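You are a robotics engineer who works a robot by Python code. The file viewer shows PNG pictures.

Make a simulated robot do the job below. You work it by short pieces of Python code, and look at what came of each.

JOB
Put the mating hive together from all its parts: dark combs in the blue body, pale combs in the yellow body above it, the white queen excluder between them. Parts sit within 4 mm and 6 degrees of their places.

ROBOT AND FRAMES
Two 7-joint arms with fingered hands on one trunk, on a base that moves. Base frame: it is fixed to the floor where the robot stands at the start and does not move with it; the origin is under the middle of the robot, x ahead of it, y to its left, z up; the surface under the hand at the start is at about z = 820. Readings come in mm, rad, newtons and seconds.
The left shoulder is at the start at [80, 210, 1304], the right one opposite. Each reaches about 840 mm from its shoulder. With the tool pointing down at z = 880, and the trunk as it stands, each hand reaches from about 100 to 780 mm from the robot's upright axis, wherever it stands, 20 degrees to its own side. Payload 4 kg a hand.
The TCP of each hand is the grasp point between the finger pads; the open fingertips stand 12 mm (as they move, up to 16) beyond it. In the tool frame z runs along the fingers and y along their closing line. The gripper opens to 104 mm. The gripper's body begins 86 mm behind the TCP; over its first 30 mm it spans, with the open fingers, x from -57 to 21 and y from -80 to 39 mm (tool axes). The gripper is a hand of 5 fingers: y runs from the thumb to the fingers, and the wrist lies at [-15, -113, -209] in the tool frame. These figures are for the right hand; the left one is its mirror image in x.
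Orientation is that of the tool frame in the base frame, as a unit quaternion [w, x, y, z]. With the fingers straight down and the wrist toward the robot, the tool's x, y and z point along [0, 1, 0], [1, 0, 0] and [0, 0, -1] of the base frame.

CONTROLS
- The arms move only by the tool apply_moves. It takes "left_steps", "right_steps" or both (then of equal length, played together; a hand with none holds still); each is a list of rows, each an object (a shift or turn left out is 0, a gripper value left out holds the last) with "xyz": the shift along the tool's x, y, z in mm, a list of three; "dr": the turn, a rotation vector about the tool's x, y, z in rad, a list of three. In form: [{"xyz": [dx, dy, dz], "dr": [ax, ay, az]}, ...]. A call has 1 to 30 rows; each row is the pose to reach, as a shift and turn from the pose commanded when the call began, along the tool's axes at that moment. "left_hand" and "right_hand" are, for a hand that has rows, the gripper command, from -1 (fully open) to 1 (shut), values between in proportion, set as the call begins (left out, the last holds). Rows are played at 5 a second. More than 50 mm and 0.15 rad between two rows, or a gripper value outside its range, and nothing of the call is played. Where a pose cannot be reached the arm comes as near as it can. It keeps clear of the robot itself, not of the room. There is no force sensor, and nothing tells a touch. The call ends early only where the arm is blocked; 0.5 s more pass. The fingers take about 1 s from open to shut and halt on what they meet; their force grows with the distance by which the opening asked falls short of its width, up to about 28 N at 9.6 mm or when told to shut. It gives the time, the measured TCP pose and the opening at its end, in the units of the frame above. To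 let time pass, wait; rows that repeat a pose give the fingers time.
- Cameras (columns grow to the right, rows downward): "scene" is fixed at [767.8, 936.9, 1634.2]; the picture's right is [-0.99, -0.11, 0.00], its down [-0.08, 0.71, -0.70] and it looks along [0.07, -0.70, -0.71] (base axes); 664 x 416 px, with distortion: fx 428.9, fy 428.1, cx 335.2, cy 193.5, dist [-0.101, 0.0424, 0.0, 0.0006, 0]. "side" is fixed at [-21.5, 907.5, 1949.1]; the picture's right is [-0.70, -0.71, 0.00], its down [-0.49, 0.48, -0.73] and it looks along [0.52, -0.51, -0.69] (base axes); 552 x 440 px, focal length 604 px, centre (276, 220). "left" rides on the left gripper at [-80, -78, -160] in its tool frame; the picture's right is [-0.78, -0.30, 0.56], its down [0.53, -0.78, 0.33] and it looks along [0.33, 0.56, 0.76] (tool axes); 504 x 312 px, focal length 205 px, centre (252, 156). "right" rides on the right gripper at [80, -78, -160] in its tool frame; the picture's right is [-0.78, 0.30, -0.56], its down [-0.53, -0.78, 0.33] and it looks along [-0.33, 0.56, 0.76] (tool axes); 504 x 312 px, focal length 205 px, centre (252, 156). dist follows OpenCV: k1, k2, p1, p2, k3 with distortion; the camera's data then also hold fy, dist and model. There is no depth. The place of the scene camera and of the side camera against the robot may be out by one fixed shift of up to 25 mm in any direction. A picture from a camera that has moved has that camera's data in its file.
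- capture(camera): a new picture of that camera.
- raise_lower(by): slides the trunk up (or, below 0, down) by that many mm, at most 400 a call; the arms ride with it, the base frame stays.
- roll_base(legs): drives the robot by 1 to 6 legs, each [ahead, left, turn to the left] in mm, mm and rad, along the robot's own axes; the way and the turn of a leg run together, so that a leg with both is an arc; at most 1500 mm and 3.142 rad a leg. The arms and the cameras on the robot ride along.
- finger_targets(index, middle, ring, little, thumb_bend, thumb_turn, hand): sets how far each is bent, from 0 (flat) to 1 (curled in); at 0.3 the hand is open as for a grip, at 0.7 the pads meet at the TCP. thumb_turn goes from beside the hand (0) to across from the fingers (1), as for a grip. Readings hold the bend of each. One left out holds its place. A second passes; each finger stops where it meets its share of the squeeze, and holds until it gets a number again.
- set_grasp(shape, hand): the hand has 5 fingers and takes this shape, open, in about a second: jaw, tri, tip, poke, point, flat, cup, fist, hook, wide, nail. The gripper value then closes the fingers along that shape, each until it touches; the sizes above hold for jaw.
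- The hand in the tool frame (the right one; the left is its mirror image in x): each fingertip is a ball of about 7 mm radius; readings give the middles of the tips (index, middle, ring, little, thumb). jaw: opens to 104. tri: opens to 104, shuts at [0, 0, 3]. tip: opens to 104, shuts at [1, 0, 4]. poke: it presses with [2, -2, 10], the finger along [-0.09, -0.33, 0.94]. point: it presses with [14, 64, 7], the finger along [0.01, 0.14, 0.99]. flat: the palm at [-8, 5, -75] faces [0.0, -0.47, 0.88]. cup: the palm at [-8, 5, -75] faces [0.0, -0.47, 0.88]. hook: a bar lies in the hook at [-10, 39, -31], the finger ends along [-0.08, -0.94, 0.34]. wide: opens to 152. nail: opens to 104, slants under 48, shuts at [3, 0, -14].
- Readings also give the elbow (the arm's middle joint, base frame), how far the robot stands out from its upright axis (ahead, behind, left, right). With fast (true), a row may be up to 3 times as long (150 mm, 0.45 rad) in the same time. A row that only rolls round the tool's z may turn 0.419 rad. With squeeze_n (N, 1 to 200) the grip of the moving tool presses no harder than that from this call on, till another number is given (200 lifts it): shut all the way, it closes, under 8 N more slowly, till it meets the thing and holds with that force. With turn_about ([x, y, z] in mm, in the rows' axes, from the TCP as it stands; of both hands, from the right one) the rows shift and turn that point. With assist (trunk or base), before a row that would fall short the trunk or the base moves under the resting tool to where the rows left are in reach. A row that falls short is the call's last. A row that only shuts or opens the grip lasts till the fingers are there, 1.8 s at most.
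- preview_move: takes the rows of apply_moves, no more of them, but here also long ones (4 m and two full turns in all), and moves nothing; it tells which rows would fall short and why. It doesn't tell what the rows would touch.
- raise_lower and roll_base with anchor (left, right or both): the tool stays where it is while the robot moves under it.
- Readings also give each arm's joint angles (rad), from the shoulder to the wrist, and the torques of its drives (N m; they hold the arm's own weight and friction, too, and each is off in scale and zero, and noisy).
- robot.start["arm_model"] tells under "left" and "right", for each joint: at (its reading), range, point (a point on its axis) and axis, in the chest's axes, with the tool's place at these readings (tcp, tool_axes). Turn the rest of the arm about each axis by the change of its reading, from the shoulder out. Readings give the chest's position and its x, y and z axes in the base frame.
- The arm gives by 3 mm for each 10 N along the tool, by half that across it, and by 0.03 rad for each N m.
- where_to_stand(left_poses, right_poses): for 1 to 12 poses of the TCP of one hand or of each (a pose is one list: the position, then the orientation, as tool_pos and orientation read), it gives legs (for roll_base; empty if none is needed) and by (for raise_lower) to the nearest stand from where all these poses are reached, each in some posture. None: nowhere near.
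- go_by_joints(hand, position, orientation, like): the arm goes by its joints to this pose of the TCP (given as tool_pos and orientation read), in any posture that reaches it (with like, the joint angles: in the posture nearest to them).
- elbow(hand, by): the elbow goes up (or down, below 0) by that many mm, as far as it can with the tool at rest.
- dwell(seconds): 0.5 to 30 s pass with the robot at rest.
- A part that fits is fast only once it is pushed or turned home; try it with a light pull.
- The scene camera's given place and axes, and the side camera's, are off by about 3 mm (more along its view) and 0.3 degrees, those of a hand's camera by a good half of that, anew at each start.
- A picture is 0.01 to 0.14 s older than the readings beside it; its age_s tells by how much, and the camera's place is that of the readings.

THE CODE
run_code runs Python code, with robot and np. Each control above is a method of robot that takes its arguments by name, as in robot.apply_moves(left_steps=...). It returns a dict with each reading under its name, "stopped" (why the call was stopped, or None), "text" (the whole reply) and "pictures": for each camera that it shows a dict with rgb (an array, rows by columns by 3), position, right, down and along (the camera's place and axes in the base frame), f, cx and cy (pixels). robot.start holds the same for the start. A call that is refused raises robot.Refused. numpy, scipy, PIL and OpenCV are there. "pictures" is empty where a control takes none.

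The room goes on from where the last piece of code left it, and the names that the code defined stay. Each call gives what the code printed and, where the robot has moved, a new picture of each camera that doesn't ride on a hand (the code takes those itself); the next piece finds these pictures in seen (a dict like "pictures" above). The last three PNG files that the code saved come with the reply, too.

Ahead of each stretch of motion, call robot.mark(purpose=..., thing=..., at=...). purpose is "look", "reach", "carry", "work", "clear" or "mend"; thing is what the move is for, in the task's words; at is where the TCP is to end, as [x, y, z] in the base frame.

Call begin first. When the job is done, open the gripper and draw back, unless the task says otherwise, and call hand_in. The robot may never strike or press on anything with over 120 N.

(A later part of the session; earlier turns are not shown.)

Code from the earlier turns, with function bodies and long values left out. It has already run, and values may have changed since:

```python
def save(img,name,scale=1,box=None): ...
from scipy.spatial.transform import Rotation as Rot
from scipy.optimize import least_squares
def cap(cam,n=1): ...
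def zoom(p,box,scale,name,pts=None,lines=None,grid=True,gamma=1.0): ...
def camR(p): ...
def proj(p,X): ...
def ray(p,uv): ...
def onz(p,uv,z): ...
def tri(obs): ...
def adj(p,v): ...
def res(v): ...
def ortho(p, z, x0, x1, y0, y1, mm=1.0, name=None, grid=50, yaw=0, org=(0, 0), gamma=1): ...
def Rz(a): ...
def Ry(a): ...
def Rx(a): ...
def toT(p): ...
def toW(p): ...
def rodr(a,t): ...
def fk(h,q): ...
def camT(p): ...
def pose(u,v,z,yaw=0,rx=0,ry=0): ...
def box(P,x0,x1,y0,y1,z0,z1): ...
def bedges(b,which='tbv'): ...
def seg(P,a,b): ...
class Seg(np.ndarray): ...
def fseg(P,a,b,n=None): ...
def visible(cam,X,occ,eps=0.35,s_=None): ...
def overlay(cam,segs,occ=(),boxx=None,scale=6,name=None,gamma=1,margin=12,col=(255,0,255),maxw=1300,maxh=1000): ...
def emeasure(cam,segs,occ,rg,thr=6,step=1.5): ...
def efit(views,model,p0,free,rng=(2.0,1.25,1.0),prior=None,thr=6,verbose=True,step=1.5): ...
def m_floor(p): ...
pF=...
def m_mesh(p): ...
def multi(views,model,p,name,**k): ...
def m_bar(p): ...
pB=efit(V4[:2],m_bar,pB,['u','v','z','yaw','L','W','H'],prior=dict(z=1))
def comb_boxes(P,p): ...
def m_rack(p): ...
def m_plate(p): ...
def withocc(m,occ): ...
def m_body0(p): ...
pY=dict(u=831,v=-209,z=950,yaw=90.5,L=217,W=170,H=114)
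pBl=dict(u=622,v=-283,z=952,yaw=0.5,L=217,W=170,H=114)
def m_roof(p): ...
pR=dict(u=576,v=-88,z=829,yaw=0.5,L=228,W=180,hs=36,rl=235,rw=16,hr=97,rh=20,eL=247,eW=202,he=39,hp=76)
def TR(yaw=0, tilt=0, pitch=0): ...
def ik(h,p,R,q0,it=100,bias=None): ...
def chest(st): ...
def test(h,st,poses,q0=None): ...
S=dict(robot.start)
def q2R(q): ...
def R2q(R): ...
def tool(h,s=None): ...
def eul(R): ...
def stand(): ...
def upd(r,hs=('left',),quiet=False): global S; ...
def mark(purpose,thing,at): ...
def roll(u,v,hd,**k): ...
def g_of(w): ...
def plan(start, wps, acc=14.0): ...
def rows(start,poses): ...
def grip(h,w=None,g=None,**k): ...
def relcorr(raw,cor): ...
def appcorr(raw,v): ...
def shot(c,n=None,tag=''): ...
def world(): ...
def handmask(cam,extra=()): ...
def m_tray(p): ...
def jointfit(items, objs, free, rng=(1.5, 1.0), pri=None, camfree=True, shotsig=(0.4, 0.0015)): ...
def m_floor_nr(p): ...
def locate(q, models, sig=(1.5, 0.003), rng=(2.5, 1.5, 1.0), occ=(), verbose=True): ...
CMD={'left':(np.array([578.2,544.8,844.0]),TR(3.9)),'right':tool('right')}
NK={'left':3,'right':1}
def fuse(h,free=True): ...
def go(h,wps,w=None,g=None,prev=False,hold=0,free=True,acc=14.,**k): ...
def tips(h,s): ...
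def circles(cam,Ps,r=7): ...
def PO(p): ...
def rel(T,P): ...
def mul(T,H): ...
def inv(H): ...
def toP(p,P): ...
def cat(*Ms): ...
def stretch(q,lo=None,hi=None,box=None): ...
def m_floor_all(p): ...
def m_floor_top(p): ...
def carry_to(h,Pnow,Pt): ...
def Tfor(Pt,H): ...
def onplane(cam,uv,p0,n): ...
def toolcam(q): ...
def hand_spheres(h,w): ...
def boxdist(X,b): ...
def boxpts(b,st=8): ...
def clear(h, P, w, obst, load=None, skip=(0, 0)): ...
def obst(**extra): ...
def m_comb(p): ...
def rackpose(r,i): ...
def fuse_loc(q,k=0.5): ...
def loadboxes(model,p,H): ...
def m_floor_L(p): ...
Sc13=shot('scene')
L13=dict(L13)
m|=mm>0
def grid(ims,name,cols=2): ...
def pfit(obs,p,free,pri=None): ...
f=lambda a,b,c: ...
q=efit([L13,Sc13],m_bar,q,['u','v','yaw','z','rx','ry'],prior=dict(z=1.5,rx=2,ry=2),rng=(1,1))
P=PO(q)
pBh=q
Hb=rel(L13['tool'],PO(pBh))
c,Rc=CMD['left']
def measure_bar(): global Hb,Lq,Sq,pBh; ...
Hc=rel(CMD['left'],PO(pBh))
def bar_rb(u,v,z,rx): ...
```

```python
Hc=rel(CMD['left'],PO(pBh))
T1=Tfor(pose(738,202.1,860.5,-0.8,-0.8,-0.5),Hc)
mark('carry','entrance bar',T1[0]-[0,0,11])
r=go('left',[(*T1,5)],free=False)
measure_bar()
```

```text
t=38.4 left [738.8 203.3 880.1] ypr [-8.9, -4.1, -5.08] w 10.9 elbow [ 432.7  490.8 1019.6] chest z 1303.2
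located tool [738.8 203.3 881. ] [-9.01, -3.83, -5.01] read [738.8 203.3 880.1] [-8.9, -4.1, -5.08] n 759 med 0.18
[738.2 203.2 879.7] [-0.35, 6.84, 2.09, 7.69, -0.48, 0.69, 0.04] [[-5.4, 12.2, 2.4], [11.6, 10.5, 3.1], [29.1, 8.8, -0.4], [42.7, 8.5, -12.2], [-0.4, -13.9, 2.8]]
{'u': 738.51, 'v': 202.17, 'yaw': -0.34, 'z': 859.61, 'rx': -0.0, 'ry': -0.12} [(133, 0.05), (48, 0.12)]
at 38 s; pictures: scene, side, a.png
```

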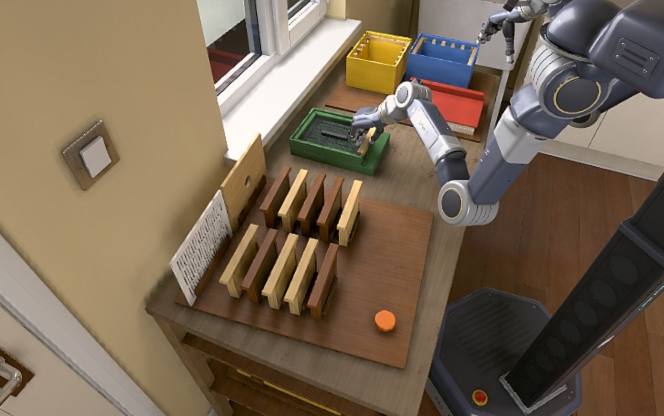

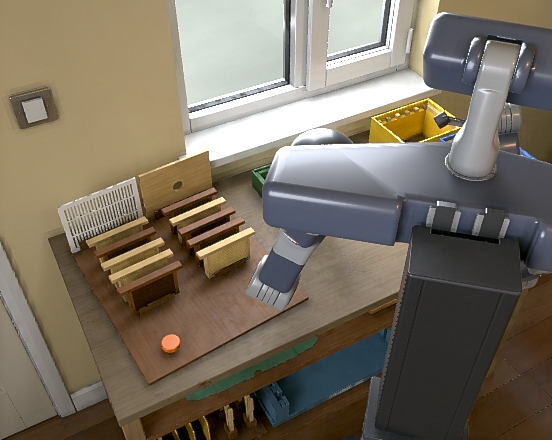

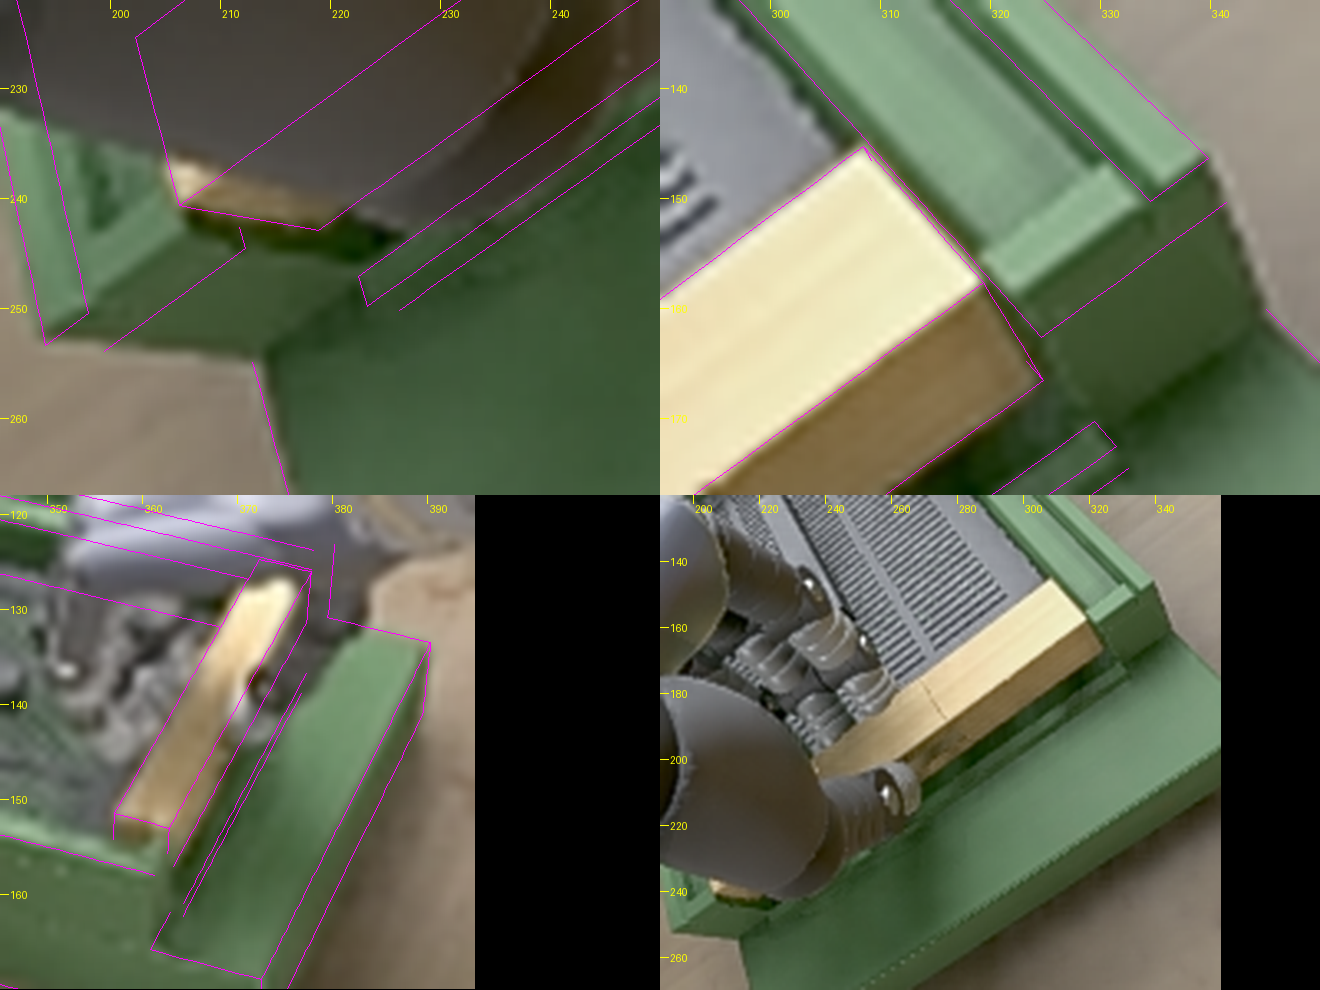

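```python
c,Rc=CMD['left']
r=go('left',[(c+[-0.8,0,-1],Rc,3,0.5),(c+[-0.8,0,-9.8],Rc,4)],free=False)
measure_bar()
```

```text
t=39.3 left [738.6 202.8 869.5] ypr [-8.81, -3.93, -5.12] w 10.9 elbow [ 430.8  489.5 1018.1] chest z 1303.3
located tool [741.1 203.9 870.8] [-8.85, -3.62, -5.04] read [738.6 202.8 869.5] [-8.81, -3.93, -5.12] n 774 med 0.2
[737.4 203.2 869.9] [0.33, 5.72, 1.86, 6.33, -0.39, 0.54, -0.12] [[-5.4, 12.2, 2.4], [11.6, 10.5, 3.1], [29.1, 8.8, -0.4], [42.7, 8.5, -12.2], [-0.4, -13.9, 2.8]]
{'u': 736.15, 'v': 202.04, 'yaw': -1.36, 'z': 851.87, 'rx': -1.48, 'ry': 1.93} [(136, 0.07), (48, 0.17)]
at 39 s; pictures: scene, side, a.png
```

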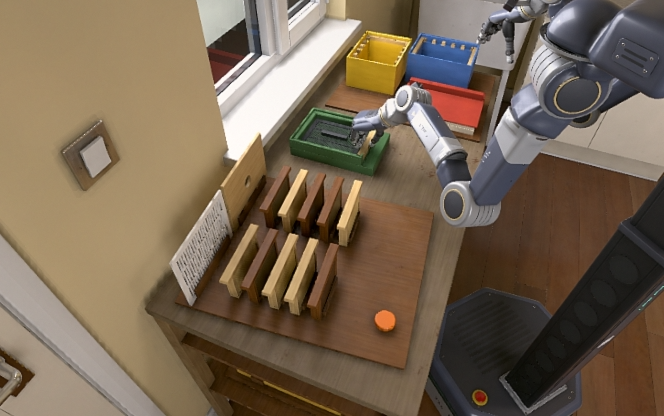

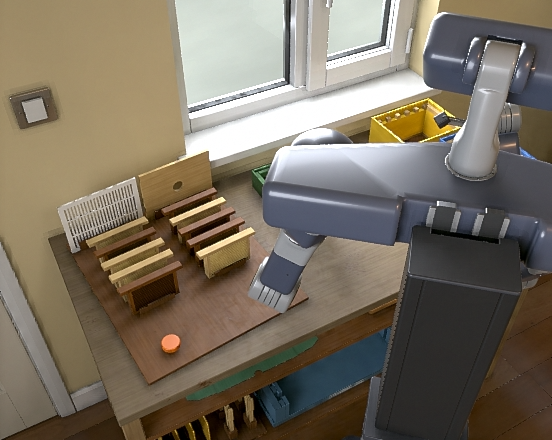

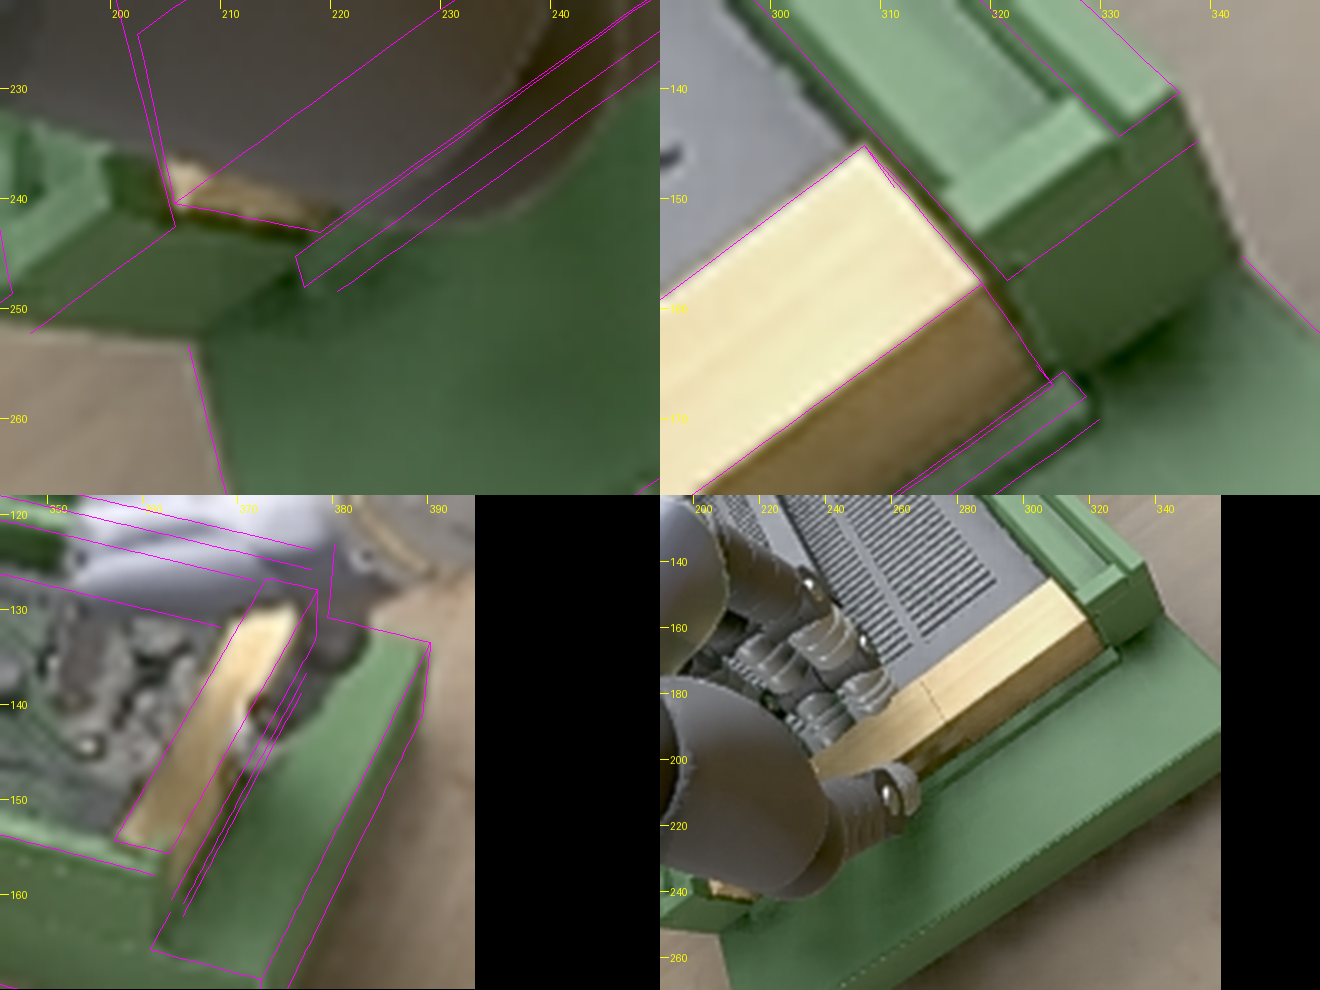

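```python
def resample(start,P,N):
    Q=[start]+P; out=[]
    for t in np.arange(1,N+1)*len(P)/N:
        i=min(int(np.floor(t-1e-9)),len(P)-1); f=t-i; a,b=Q[i],Q[i+1]
        out.append((a[0]+f*(b[0]-a[0]),a[1]@Rot.from_rotvec(f*Rot.from_matrix(a[1].T@b[1]).as_rotvec()).as_matrix()))
    return out
def play2(PL,PR,wl=None,wr=None,gl=None,gr=None,prev=False,free=True,**k):
    N=max(len(PL),len(PR)); P={'left':resample(CMD['left'],PL,N) if len(PL)<N else PL,'right':resample(CMD['right'],PR,N) if len(PR)<N else PR}
    if prev:
        st=max(1,(N+28)//29); r=robot.preview_move(**{h+'_steps':rows(CMD[h],P[h][::st]+[P[h][-1]]) for h in P}); print(N,'rows;',r['text']); return P
    G={'left':g_of(wl) if wl is not None else gl,'right':g_of(wr) if wr is not None else gr}
    while P['left']:
        n=len(P['left']); n=n if n<=30 else (n+1)//2 if n<=60 else 30
        a={h+'_steps':rows(CMD[h],P[h][:n]) for h in P}; a.update({h+'_hand':G[h] for h in P if G[h] is not None})
        r=robot.apply_moves(**a,**k); upd(r,('left','right')); bad=False
        for h in P:
            CMD[h]=P[h][n-1]; P[h]=P[h][n:]; bad|=np.linalg.norm(tool(h)[0]-CMD[h][0])>8
        if r.get('stopped') or bad:
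            print(r['text'])
            if r.get('stopped'):
                for h in P: CMD[h]=tool(h); NK[h]=1
            return r
        for h in P: fuse(h,free)
    return r
def go2(wl_,wr_,**k): return play2(plan(CMD['left'],wl_),plan(CMD['right'],wr_),**k)
TAU=20
RL=TR(-90,TAU); RR_=TR(90,-TAU); print(RL[:,2],RR_[:,2])
st=stand(); B=pose(st[0],st[1],0,st[2])
preL=mul(B,(np.array([476,77.,1020]),RL)); preR=mul(B,(np.array([476,-77.,1020]),RR_)); print(preL[0],preR[0])
CMD['right']=tool('right'); NK['right']=1
c=CMD['left'][0]
wl=[(c+[0,0,90],CMD['left'][1],25,50),(*preL,42)]; wr=[(*preR,42)]
clear('left',plan(CMD['left'],wl),40,obst(),skip=(1,0)); clear('right',plan(CMD['right'],wr),104,obst())
go2(wl,wr,prev=True);
for h,R_,sg in(('left',RL,1),('right',RR_,-1)):
    test(h,(150,-290,0,1303),{'pick':((626,-290+sg*77,912),R_),'lift':((626,-290+sg*77,1050),R_)})
    test(h,(160,202,0,1303),{'over':((837,202+sg*77,1000),R_),'place':((837,202+sg*77,950),R_)})
```

```text
[ 0.3  0.  -0.9] [ 0.3 -0.  -0.9]
[ 550.7   86.7 1020. ] [ 447.3  -27.4 1020. ]
22 rows; clearance: {('floor', 'hand'): (34.4, 1)}
16 rows; clearance: {}
22 rows; every row is in reach
left fingertips at the last pose, as now bent (base frame): [[541.0, -69.0, 1015.0], [550.0, -81.0, 1020.0], [560.0, -93.0, 1029.0], [565.0, -101.0, 1045.0], [566.0, -59.0, 1016.0]]
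right fingertips at the last pose, as now bent (base frame): [[469.0, -112.0, 1016.0], [478.0, -125.0, 1021.0], [486.0, -138.0, 1030.0], [488.0, -145.0, 1053.0], [372.0, -179.0, 1019.0]]
pick       err 0.0 0.000 d 388 q [0.7, 0.39, -0.98, 1.6, 0.85, -1.31, -1.36] elbow [ 299.6   -1.4 1021.8] wrist [ 568.5  -99.5 1113.7]
lift       err 0.0 0.000 d 343 q [0.82, 1.04, -1.33, 1.8, 1.31, -1.2, -0.86] elbow [ 391.4  120.6 1149. ] wrist [ 568.5  -99.6 1251.8]
over       err 0.0 0.000 d 549 q [0.21, 1.11, -0.75, 0.71, 1.24, -1.22, -1.52] elbow [ 494.7  478.5 1158.1] wrist [ 779.5  392.5 1201.7]
place      err 0.0 0.000 d 561 q [0.18, 1.06, -0.76, 0.61, 1.27, -1.13, -1.62] elbow [ 489.2  470.7 1145.8] wrist [ 779.5  392.5 1151.7]
pick       err 0.0 0.000 d 388 q [0.31, 0.28, -0.46, 1.6, 0.71, -1.43, -1.48] elbow [ 290.6 -529.1 1010. ] wrist [ 568.5 -480.5 1113.7]
lift       err 0.0 0.000 d 343 q [0.8, 1.0, -1.29, 1.8, 1.27, -1.24, -0.87] elbow [ 390.3 -693.8 1137.1] wrist [ 568.5 -480.5 1251.7]
over       err 0.0 0.000 d 549 q [0.13, 1.07, -0.51, 0.71, 1.04, -1.29, -1.55] elbow [ 491.6  -52.7 1144. ] wrist [ 779.5   11.5 1201.7]
place      err 0.0 0.000 d 560 q [0.15, 1.05, -0.66, 0.61, 1.18, -1.16, -1.63] elbow [ 487.6  -59.3 1139.8] wrist [ 779.5   11.6 1151.7]
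at 39 s; pictures: scene, side
```

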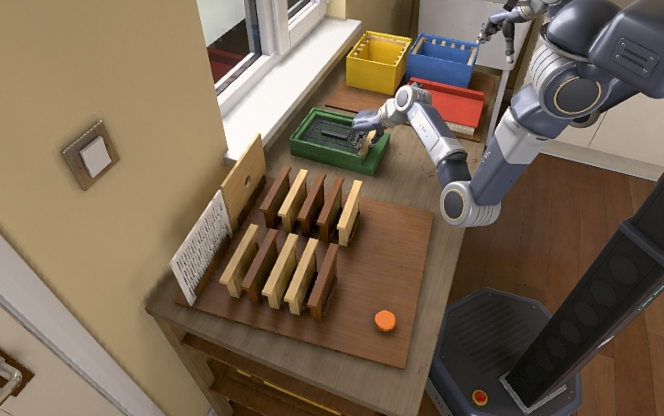

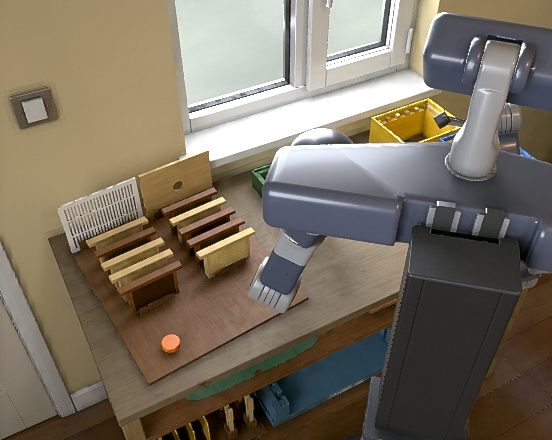

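```python
mark('clear','entrance bar',preL[0])
r=grip('left',w=30)
r=go2(wl,wr,wl=44,wr=44)
Sc14=shot('scene'); L14=shot('left'); R14=shot('right')
pBf=dict(pB,u=737.7,v=202.1,z=848.5,yaw=-0.15,rx=0,ry=0)
overlay(Sc14,*cat(m_bar(pBf),m_floor(pF)),name='a.png',gamma=.8)
grid([zoom(L14,(0,0,504,312),2.2,None),zoom(R14,(0,0,504,312),2.2,None)],'b.png',1)
```

```text
t=40.7 left [736.5 203.3 870.4] ypr [-8.91, -3.94, -5.12] w 30.0 elbow [ 430.8  489.5 1018.1] chest z 1303.2
[[-5.9, 21.0, 3.7], [10.7, 22.3, 4.6], [28.2, 21.7, -0.4], [42.2, 24.2, -12.7], [-0.5, -23.3, 2.8]]
t=46.3 left [ 551.5   88.3 1018.9] ypr [-132.09, 0.15, 20.05] w 43.8 elbow [ 579.7  493.5 1119.3] chest z 1302.7
t=46.3 right [ 446.   -28.  1020.6] ypr [47.45, 0.08, -20.22] w 43.7 elbow [ 143.4   62.5 1025.4] chest z 1302.7
at 46 s; pictures: scene, side, a.png, b.png
```

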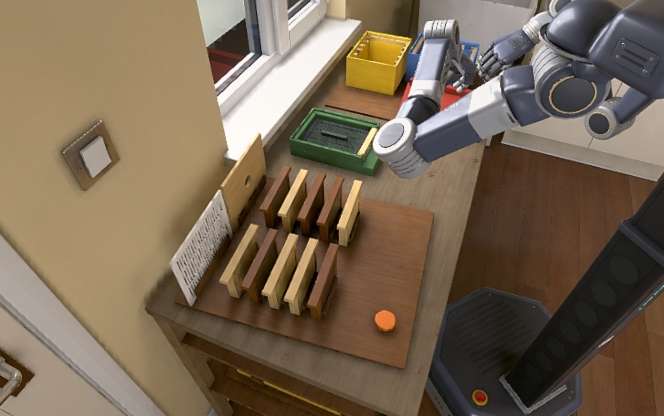

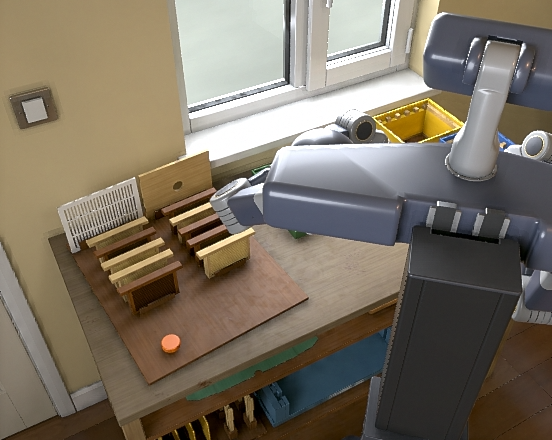

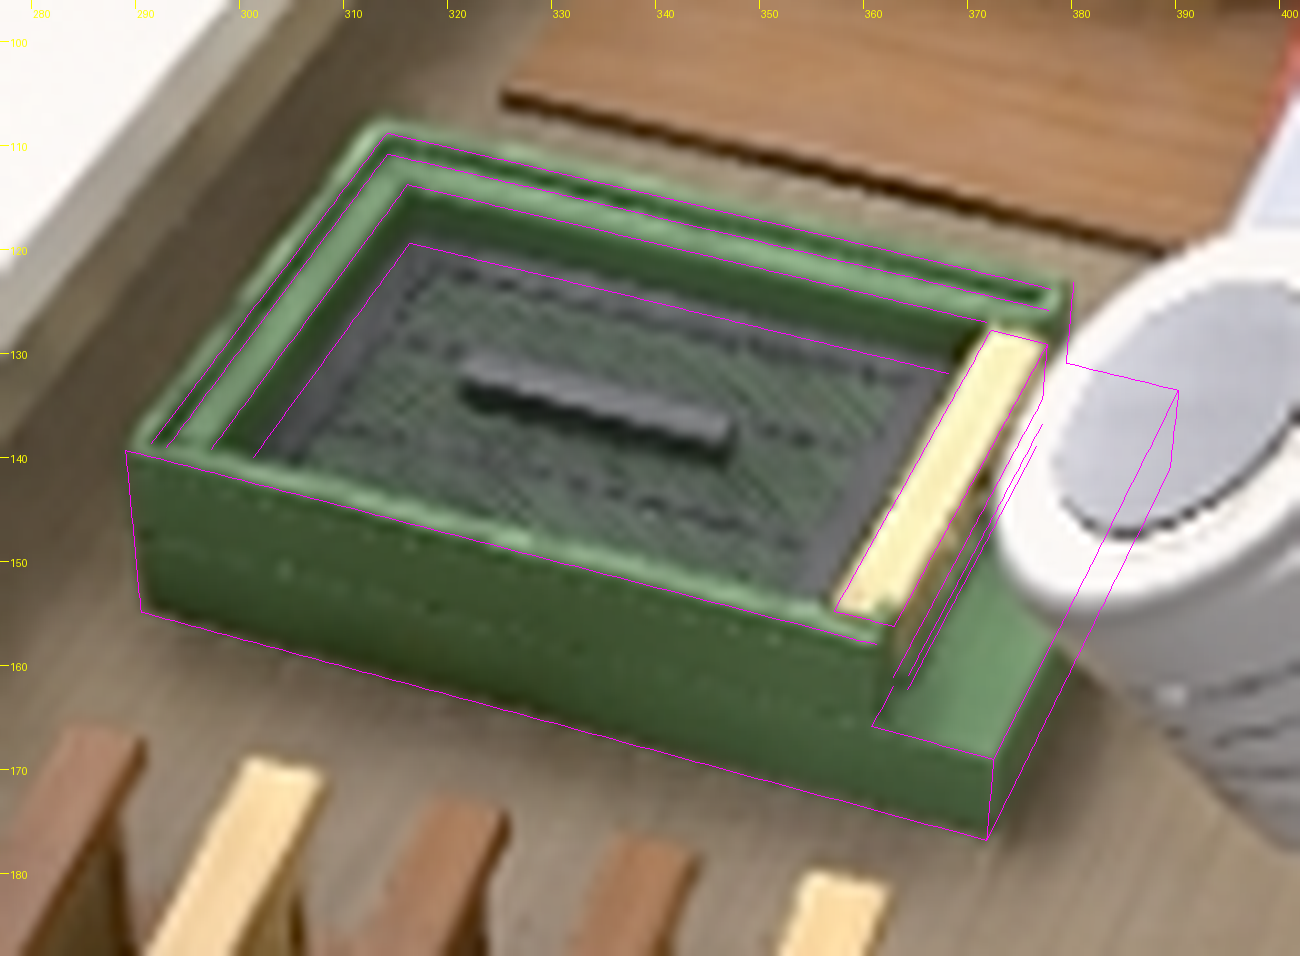

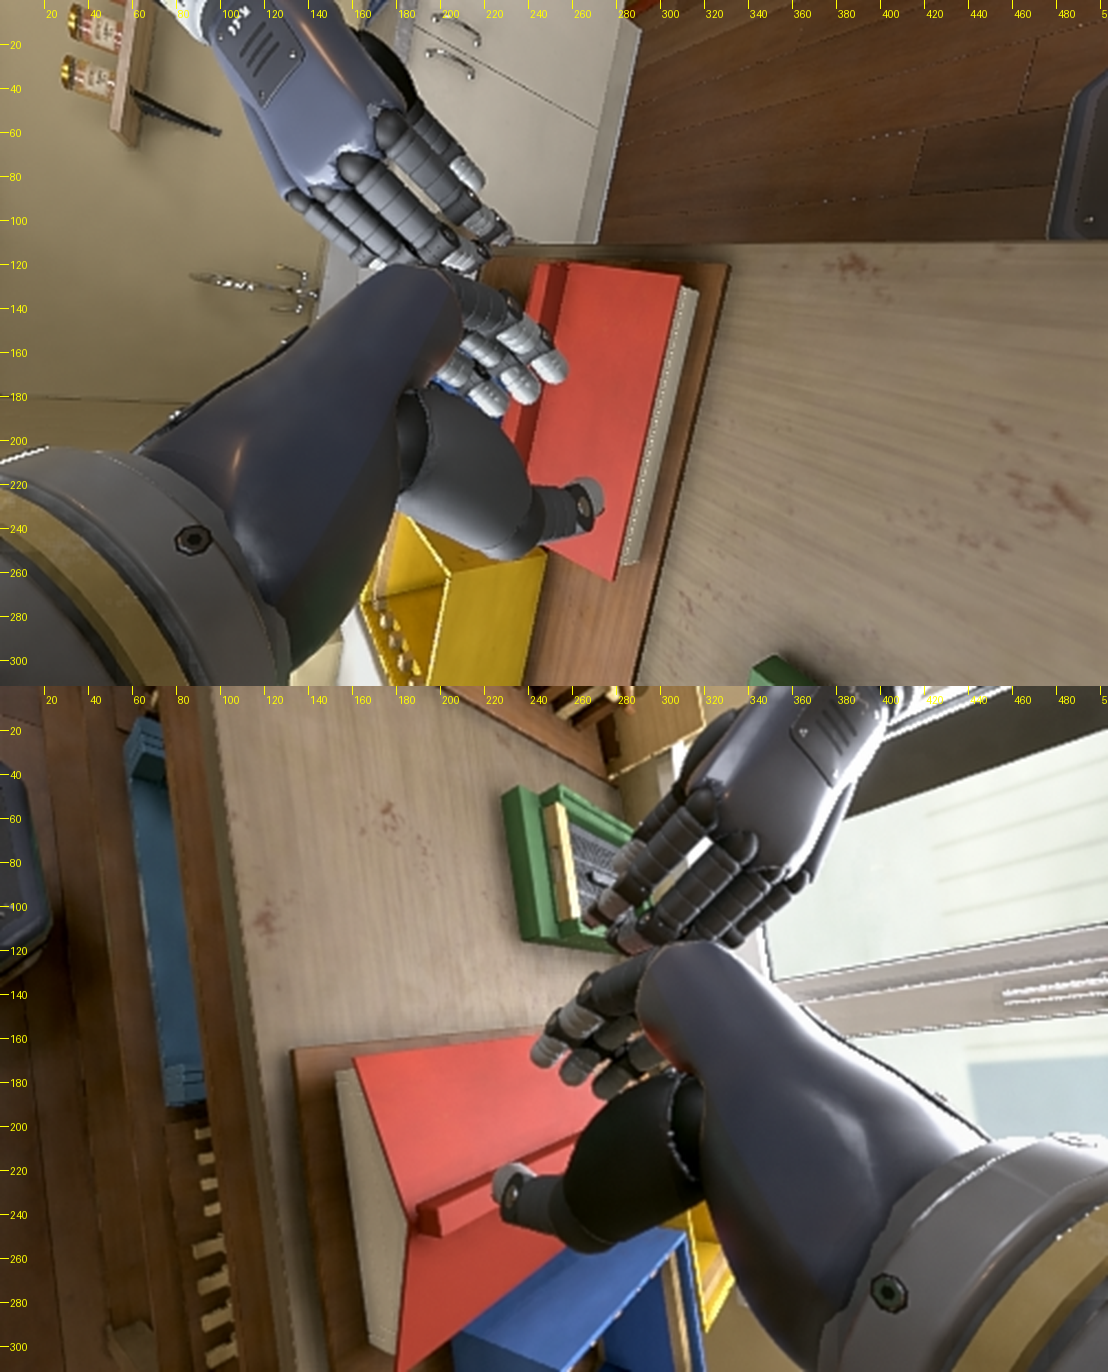

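```python
def reset_cmd():
    for h in('left','right'): CMD[h]=tool(h); NK[h]=1
mark('reach','blue body',(626,-213,912))
r=roll(150,-290,0); reset_cmd()
L15=shot('left'); R15=shot('right',6); Sc15=shot('scene'); Sd15=shot('side')
L15['mask']=handmask('left'); R15['mask']=handmask('right')
M=cat(m_body0(pBl),m_body0(pY),m_roof(pR))
overlay(L15,*M,boxx=(100,30,504,312),scale=3.4,name='a.png'); overlay(R15,*M,boxx=(0,30,404,312),scale=3.4,name='b.png')
```

```text
t=50.0 left [ 623.6 -202.8 1019.3] ypr [-90.65, -0.02, 20.13] w 43.8 elbow [ 376.9  119.7 1118.6] chest z 1302.4
t=50.0 right [ 621.7 -359.1 1021.9] ypr [88.76, 0.04, -20.04] w 43.7 elbow [ 336.1 -491.4 1023.4] chest z 1302.4
stand [ 148.  -272.9   -0.9 1302.4]
at 50 s; pictures: scene, side, a.png, b.png
```

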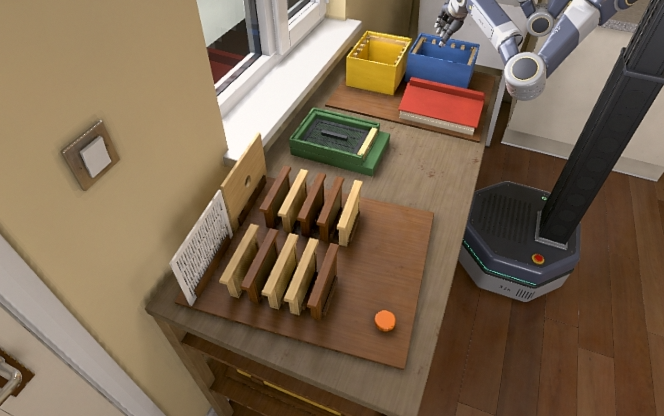

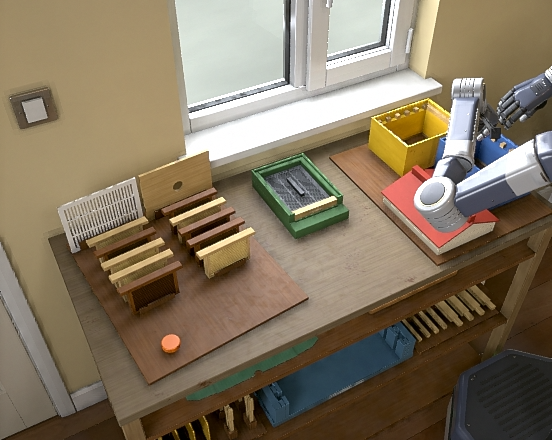

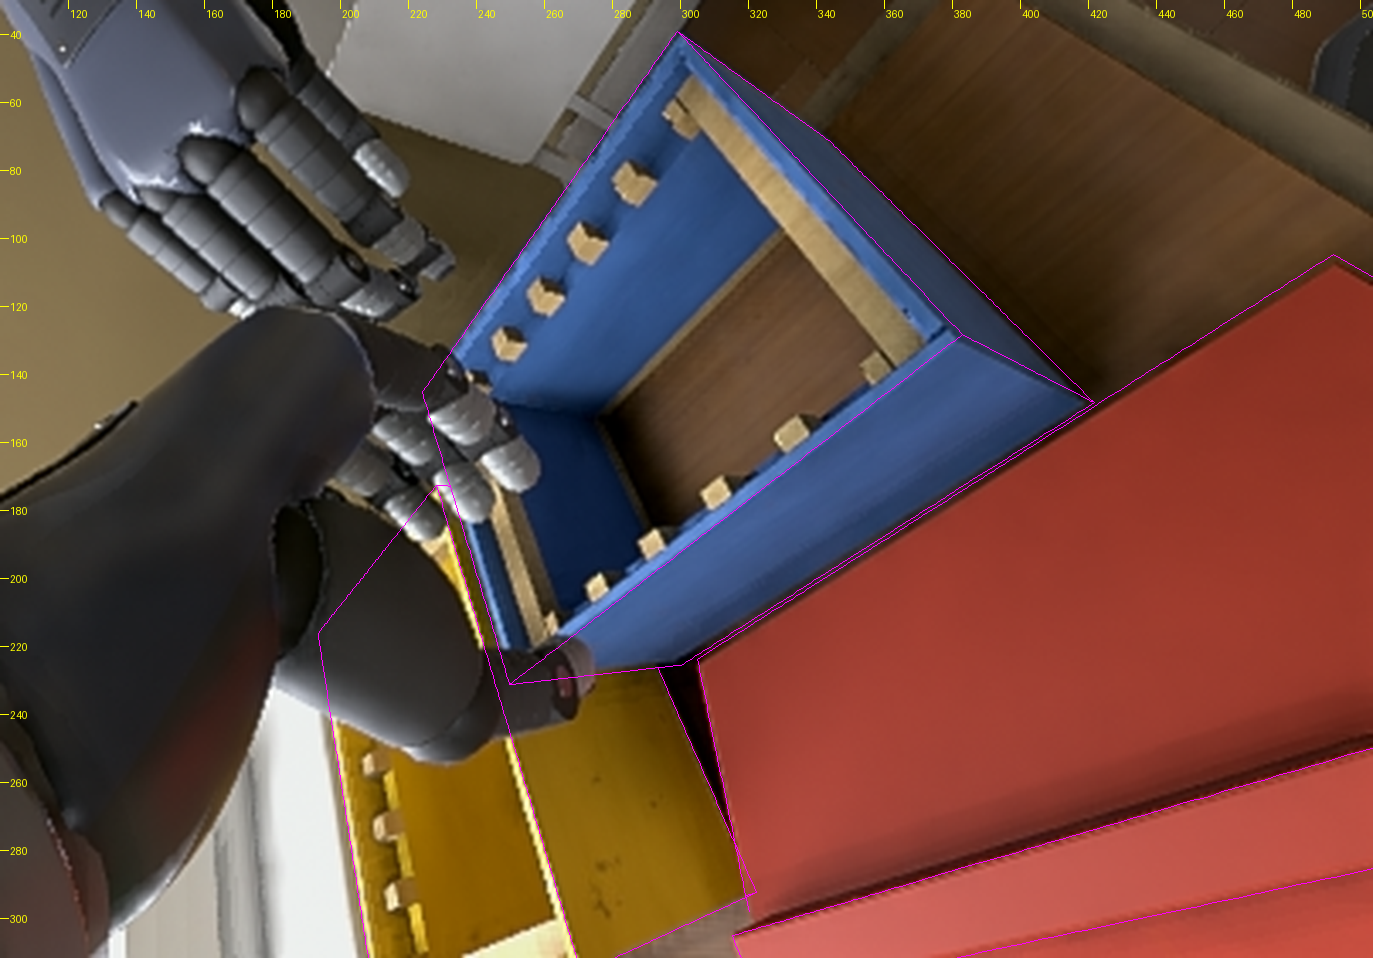

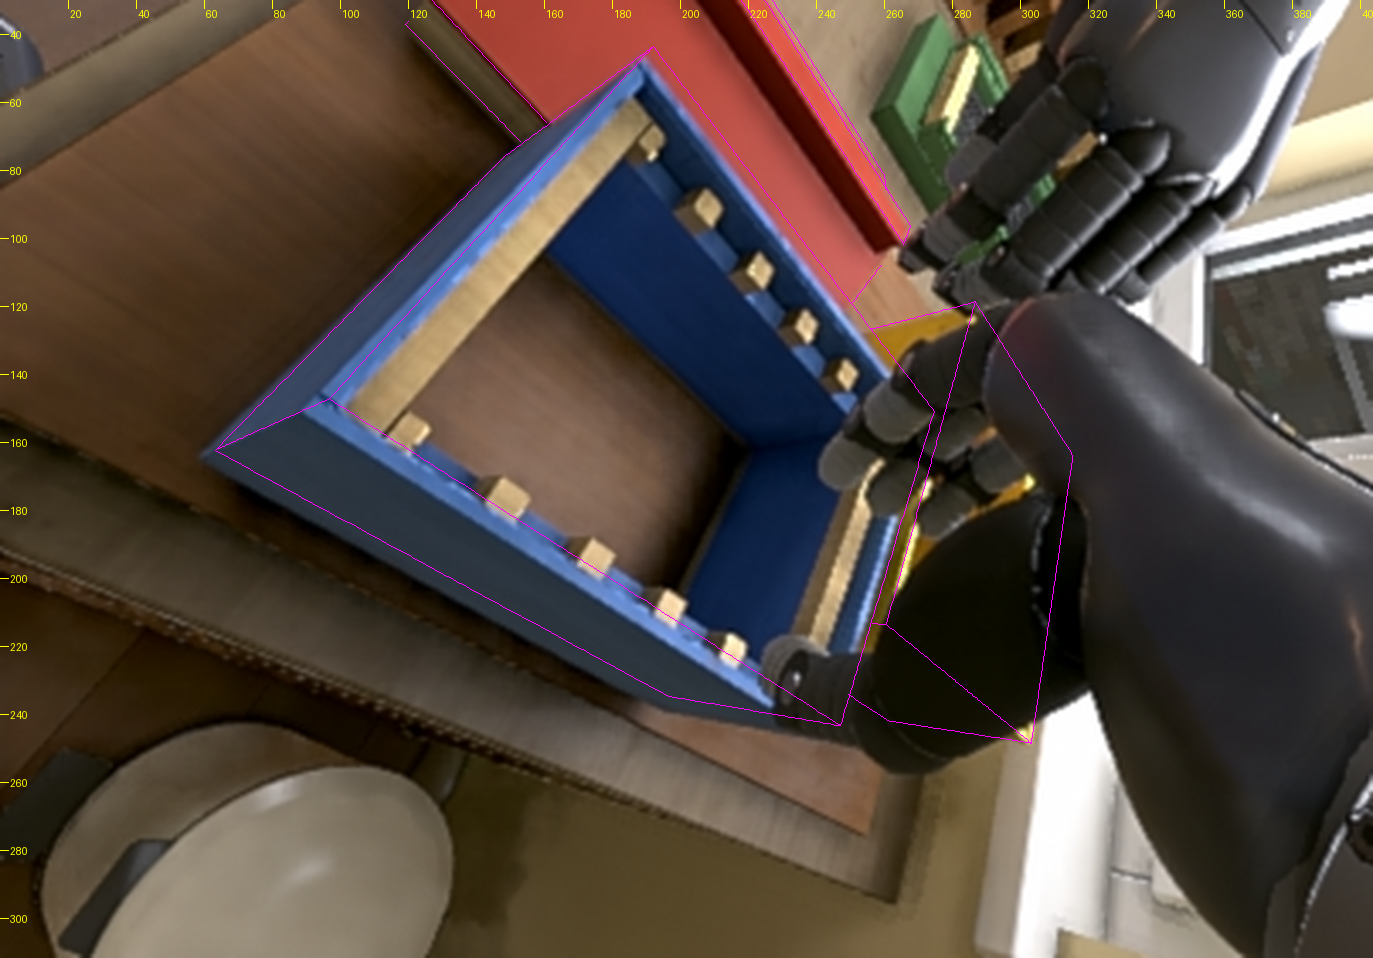

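```python
L15=shot('left',16); L15['mask']=handmask('left')
zoom(L15,(225,32,395,160),8,'a.png',gamma=.8)
zoom(R15,(140,38,270,160),8,'b.png',gamma=.7)
zoom(R15,(80,125,270,245),7,'c.png',gamma=.7)
print(tri([(L15,(299.4,39.7)),(R15,(89.1,148.8))]),tri([(L15,(381.5,127.9)),(R15,(189.7,46.5))]),tri([(L15,(343.5,71.8)),(R15,(59.1,164.1))]))
```

```text
[ 516.5 -377.1  945.5] [ 519.4 -208.1  945.3] [ 517.3 -377.   832. ]
at 50 s; pictures: a.png, b.png, c.png
```

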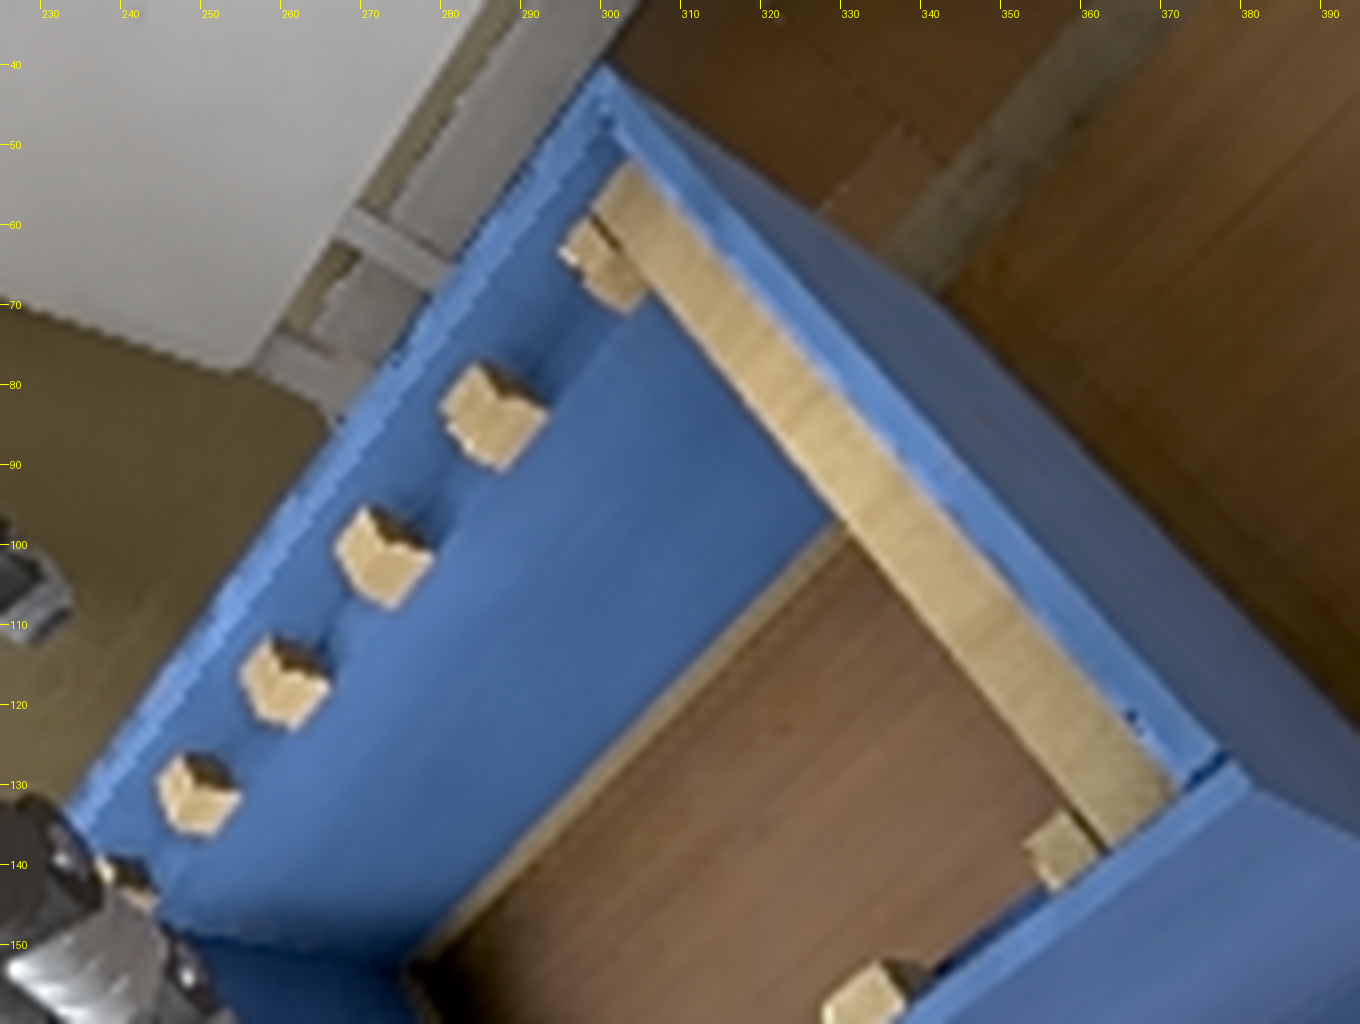

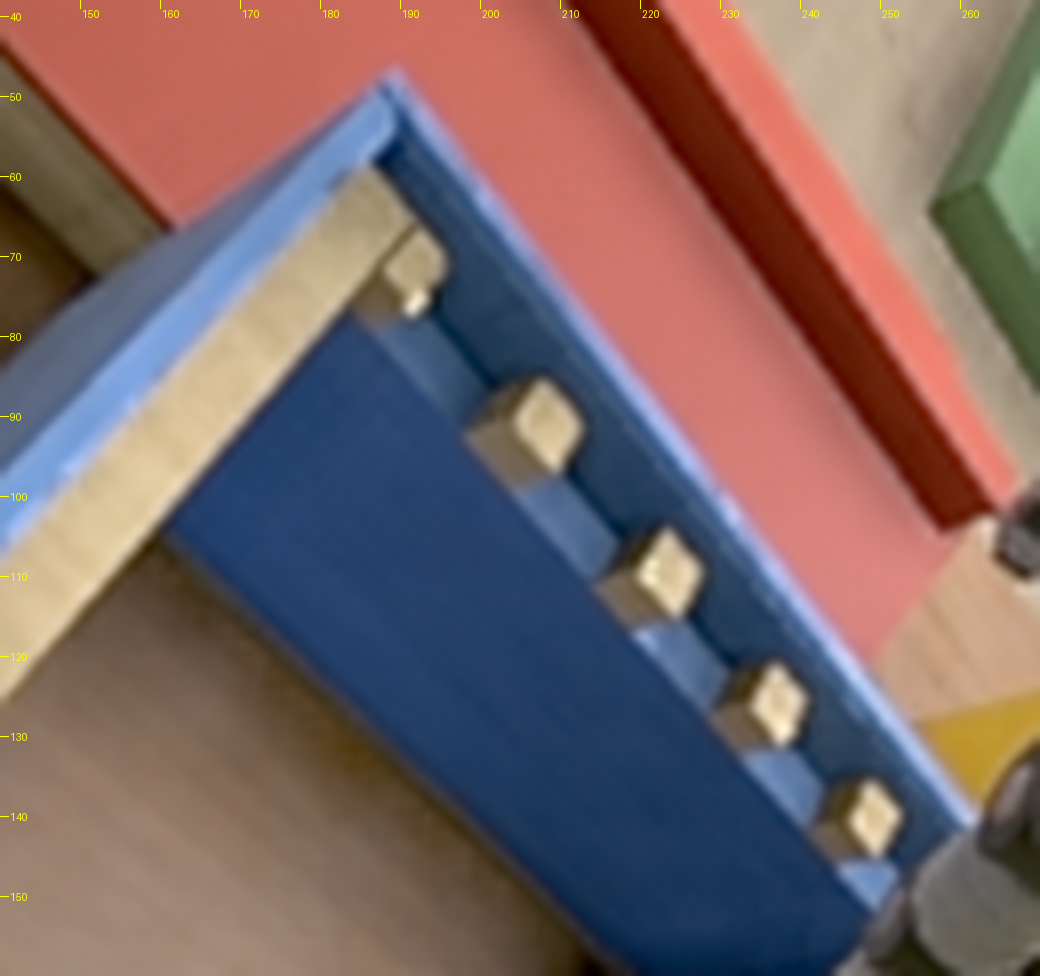

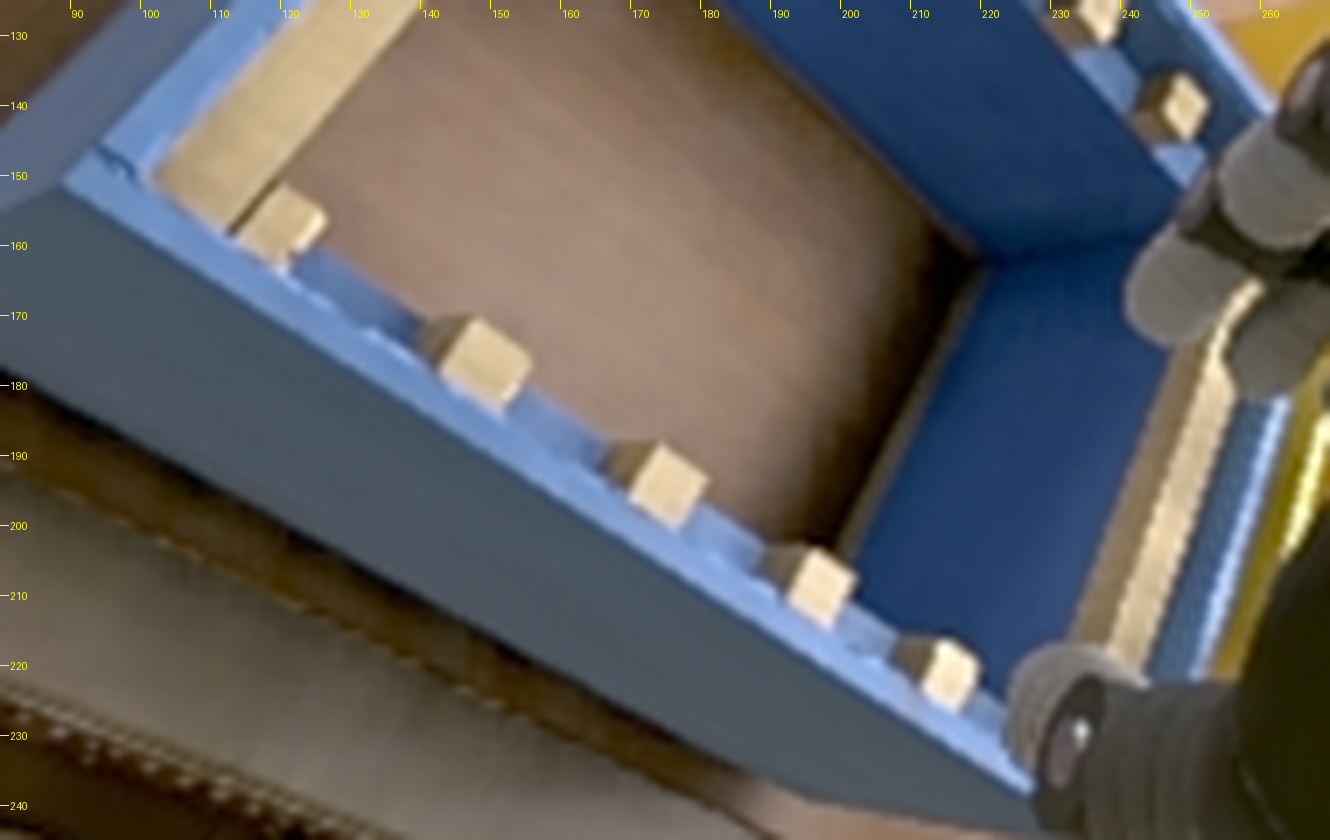

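```python
def m_body(p,full=True):
    P=PO(p); L,W,H=p['L']/2,p['W']/2,p['H']; rt=p['rt']; I=p['I']; dl=p['dl']; dp=p['dp']; ds=p['ds']; xs=p['xs']; pw=p['pw']/2
    occ=[]; E=[]
    for s_ in(1,-1):
        occ+=[box(P,-L,L,s_*(W-rt),s_*W,-H,0),box(P,-L,L,s_*I,s_*W,-H,-dl),box(P,s_*(L-rt),s_*L,-W,W,-H,0),box(P,s_*xs,s_*L,-W,W,-H,-ds)]
        E+=[((-L,s_*W,0),(L,s_*W,0)),((s_*L,-W,0),(s_*L,W,0)),((-L,s_*W,-H),(L,s_*W,-H)),((s_*L,-W,-H),(s_*L,W,-H)),((L,s_*W,0),(L,s_*W,-H)),((-L,s_*W,0),(-L,s_*W,-H))]
        if full:
            E+=[((s_*xs,-I+2,-ds),(s_*xs,I-2,-ds)),((s_*(L-rt),-I,-ds),(s_*(L-rt),I,-ds),(-s_,0,0)),((-xs+10,s_*I,-H),(xs-10,s_*I,-H),(0,-s_,0))]
        for k in range(6):
            x=(k-2.5)*p['pp']; b=box(P,max(x-pw,-xs),min(x+pw,xs),s_*I,s_*(W-rt),-dl,-dp); occ.append(b)
            if full and 0<k<5:
                w=s_*(W-rt); i=s_*I
                E+=[((x-pw,i,-dp),(x+pw,i,-dp)),((x-pw,w,-dp),(x+pw,w,-dp)),((x-pw,i,-dp),(x-pw,w,-dp)),((x+pw,i,-dp),(x+pw,w,-dp)),((x-pw,i,-dl),(x+pw,i,-dl)),((x-pw,i,-dl),(x-pw,i,-dp)),((x+pw,i,-dl),(x+pw,i,-dp))]
            if full and k<5: E+=[((x+pw,s_*I,-dl),(x+p['pp']-pw,s_*I,-dl),(0,-s_,0))]
    return [fseg(P,*e) for e in E],occ
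def m_body_o(p): return m_body(p,False)
vi=-208.1-17
for uv in [(198.3,92.3),(205,99),(214.3,111.3),(219.3,116.5),(229,127.5),(233,132),(241.2,141.5),(244.6,145.6),(203.5,90.8),(209.7,97.5)]: print(uv,onplane(R15,uv,(0,vi,0),np.array([0,1.,0]))-[626,0,945.4])
pBl.update(u=626,v=-293,z=945.4,yaw=-0.8,L=217,W=169.5,H=113,rt=5.5,I=67.5,dl=20,dp=10,ds=10,xs=91,pw=12,pp=34,rx=0,ry=0)
locate(L15,[m_roof(pR),m_body0(pY)],occ=m_body0(pBl)[1],sig=(1,0.0015))
grid([overlay(L15,*m_body(pBl),boxx=(220,30,430,240),scale=4.5),overlay(R15,*m_body(pBl),boxx=(55,38,275,248),scale=4.5)],'a.png')
```

```text
(198.3, 92.3) [ -57.6 -225.1  -26. ]
(205, 99) [ -44.6 -225.1  -24.9]
(214.3, 111.3) [ -21.  -225.1  -27.7]
(219.3, 116.5) [  -9.6 -225.1  -27.1]
(229, 127.5) [  15.5 -225.1  -27.3]
(233, 132) [  26.5 -225.1  -27.4]
(241.2, 141.5) [  51.  -225.1  -28. ]
(244.6, 145.6) [  62.2 -225.1  -28.5]
(203.5, 90.8) [ -56.2 -225.1  -16. ]
(209.7, 97.5) [ -43.8 -225.1  -15.4]
located tool [ 622.2 -203.2 1020.7] [-90.75, 0.0, 20.08] read [ 623.6 -202.8 1019.3] [-90.65, -0.02, 20.13] n 458 med 0.19
at 50 s; pictures: a.png
```

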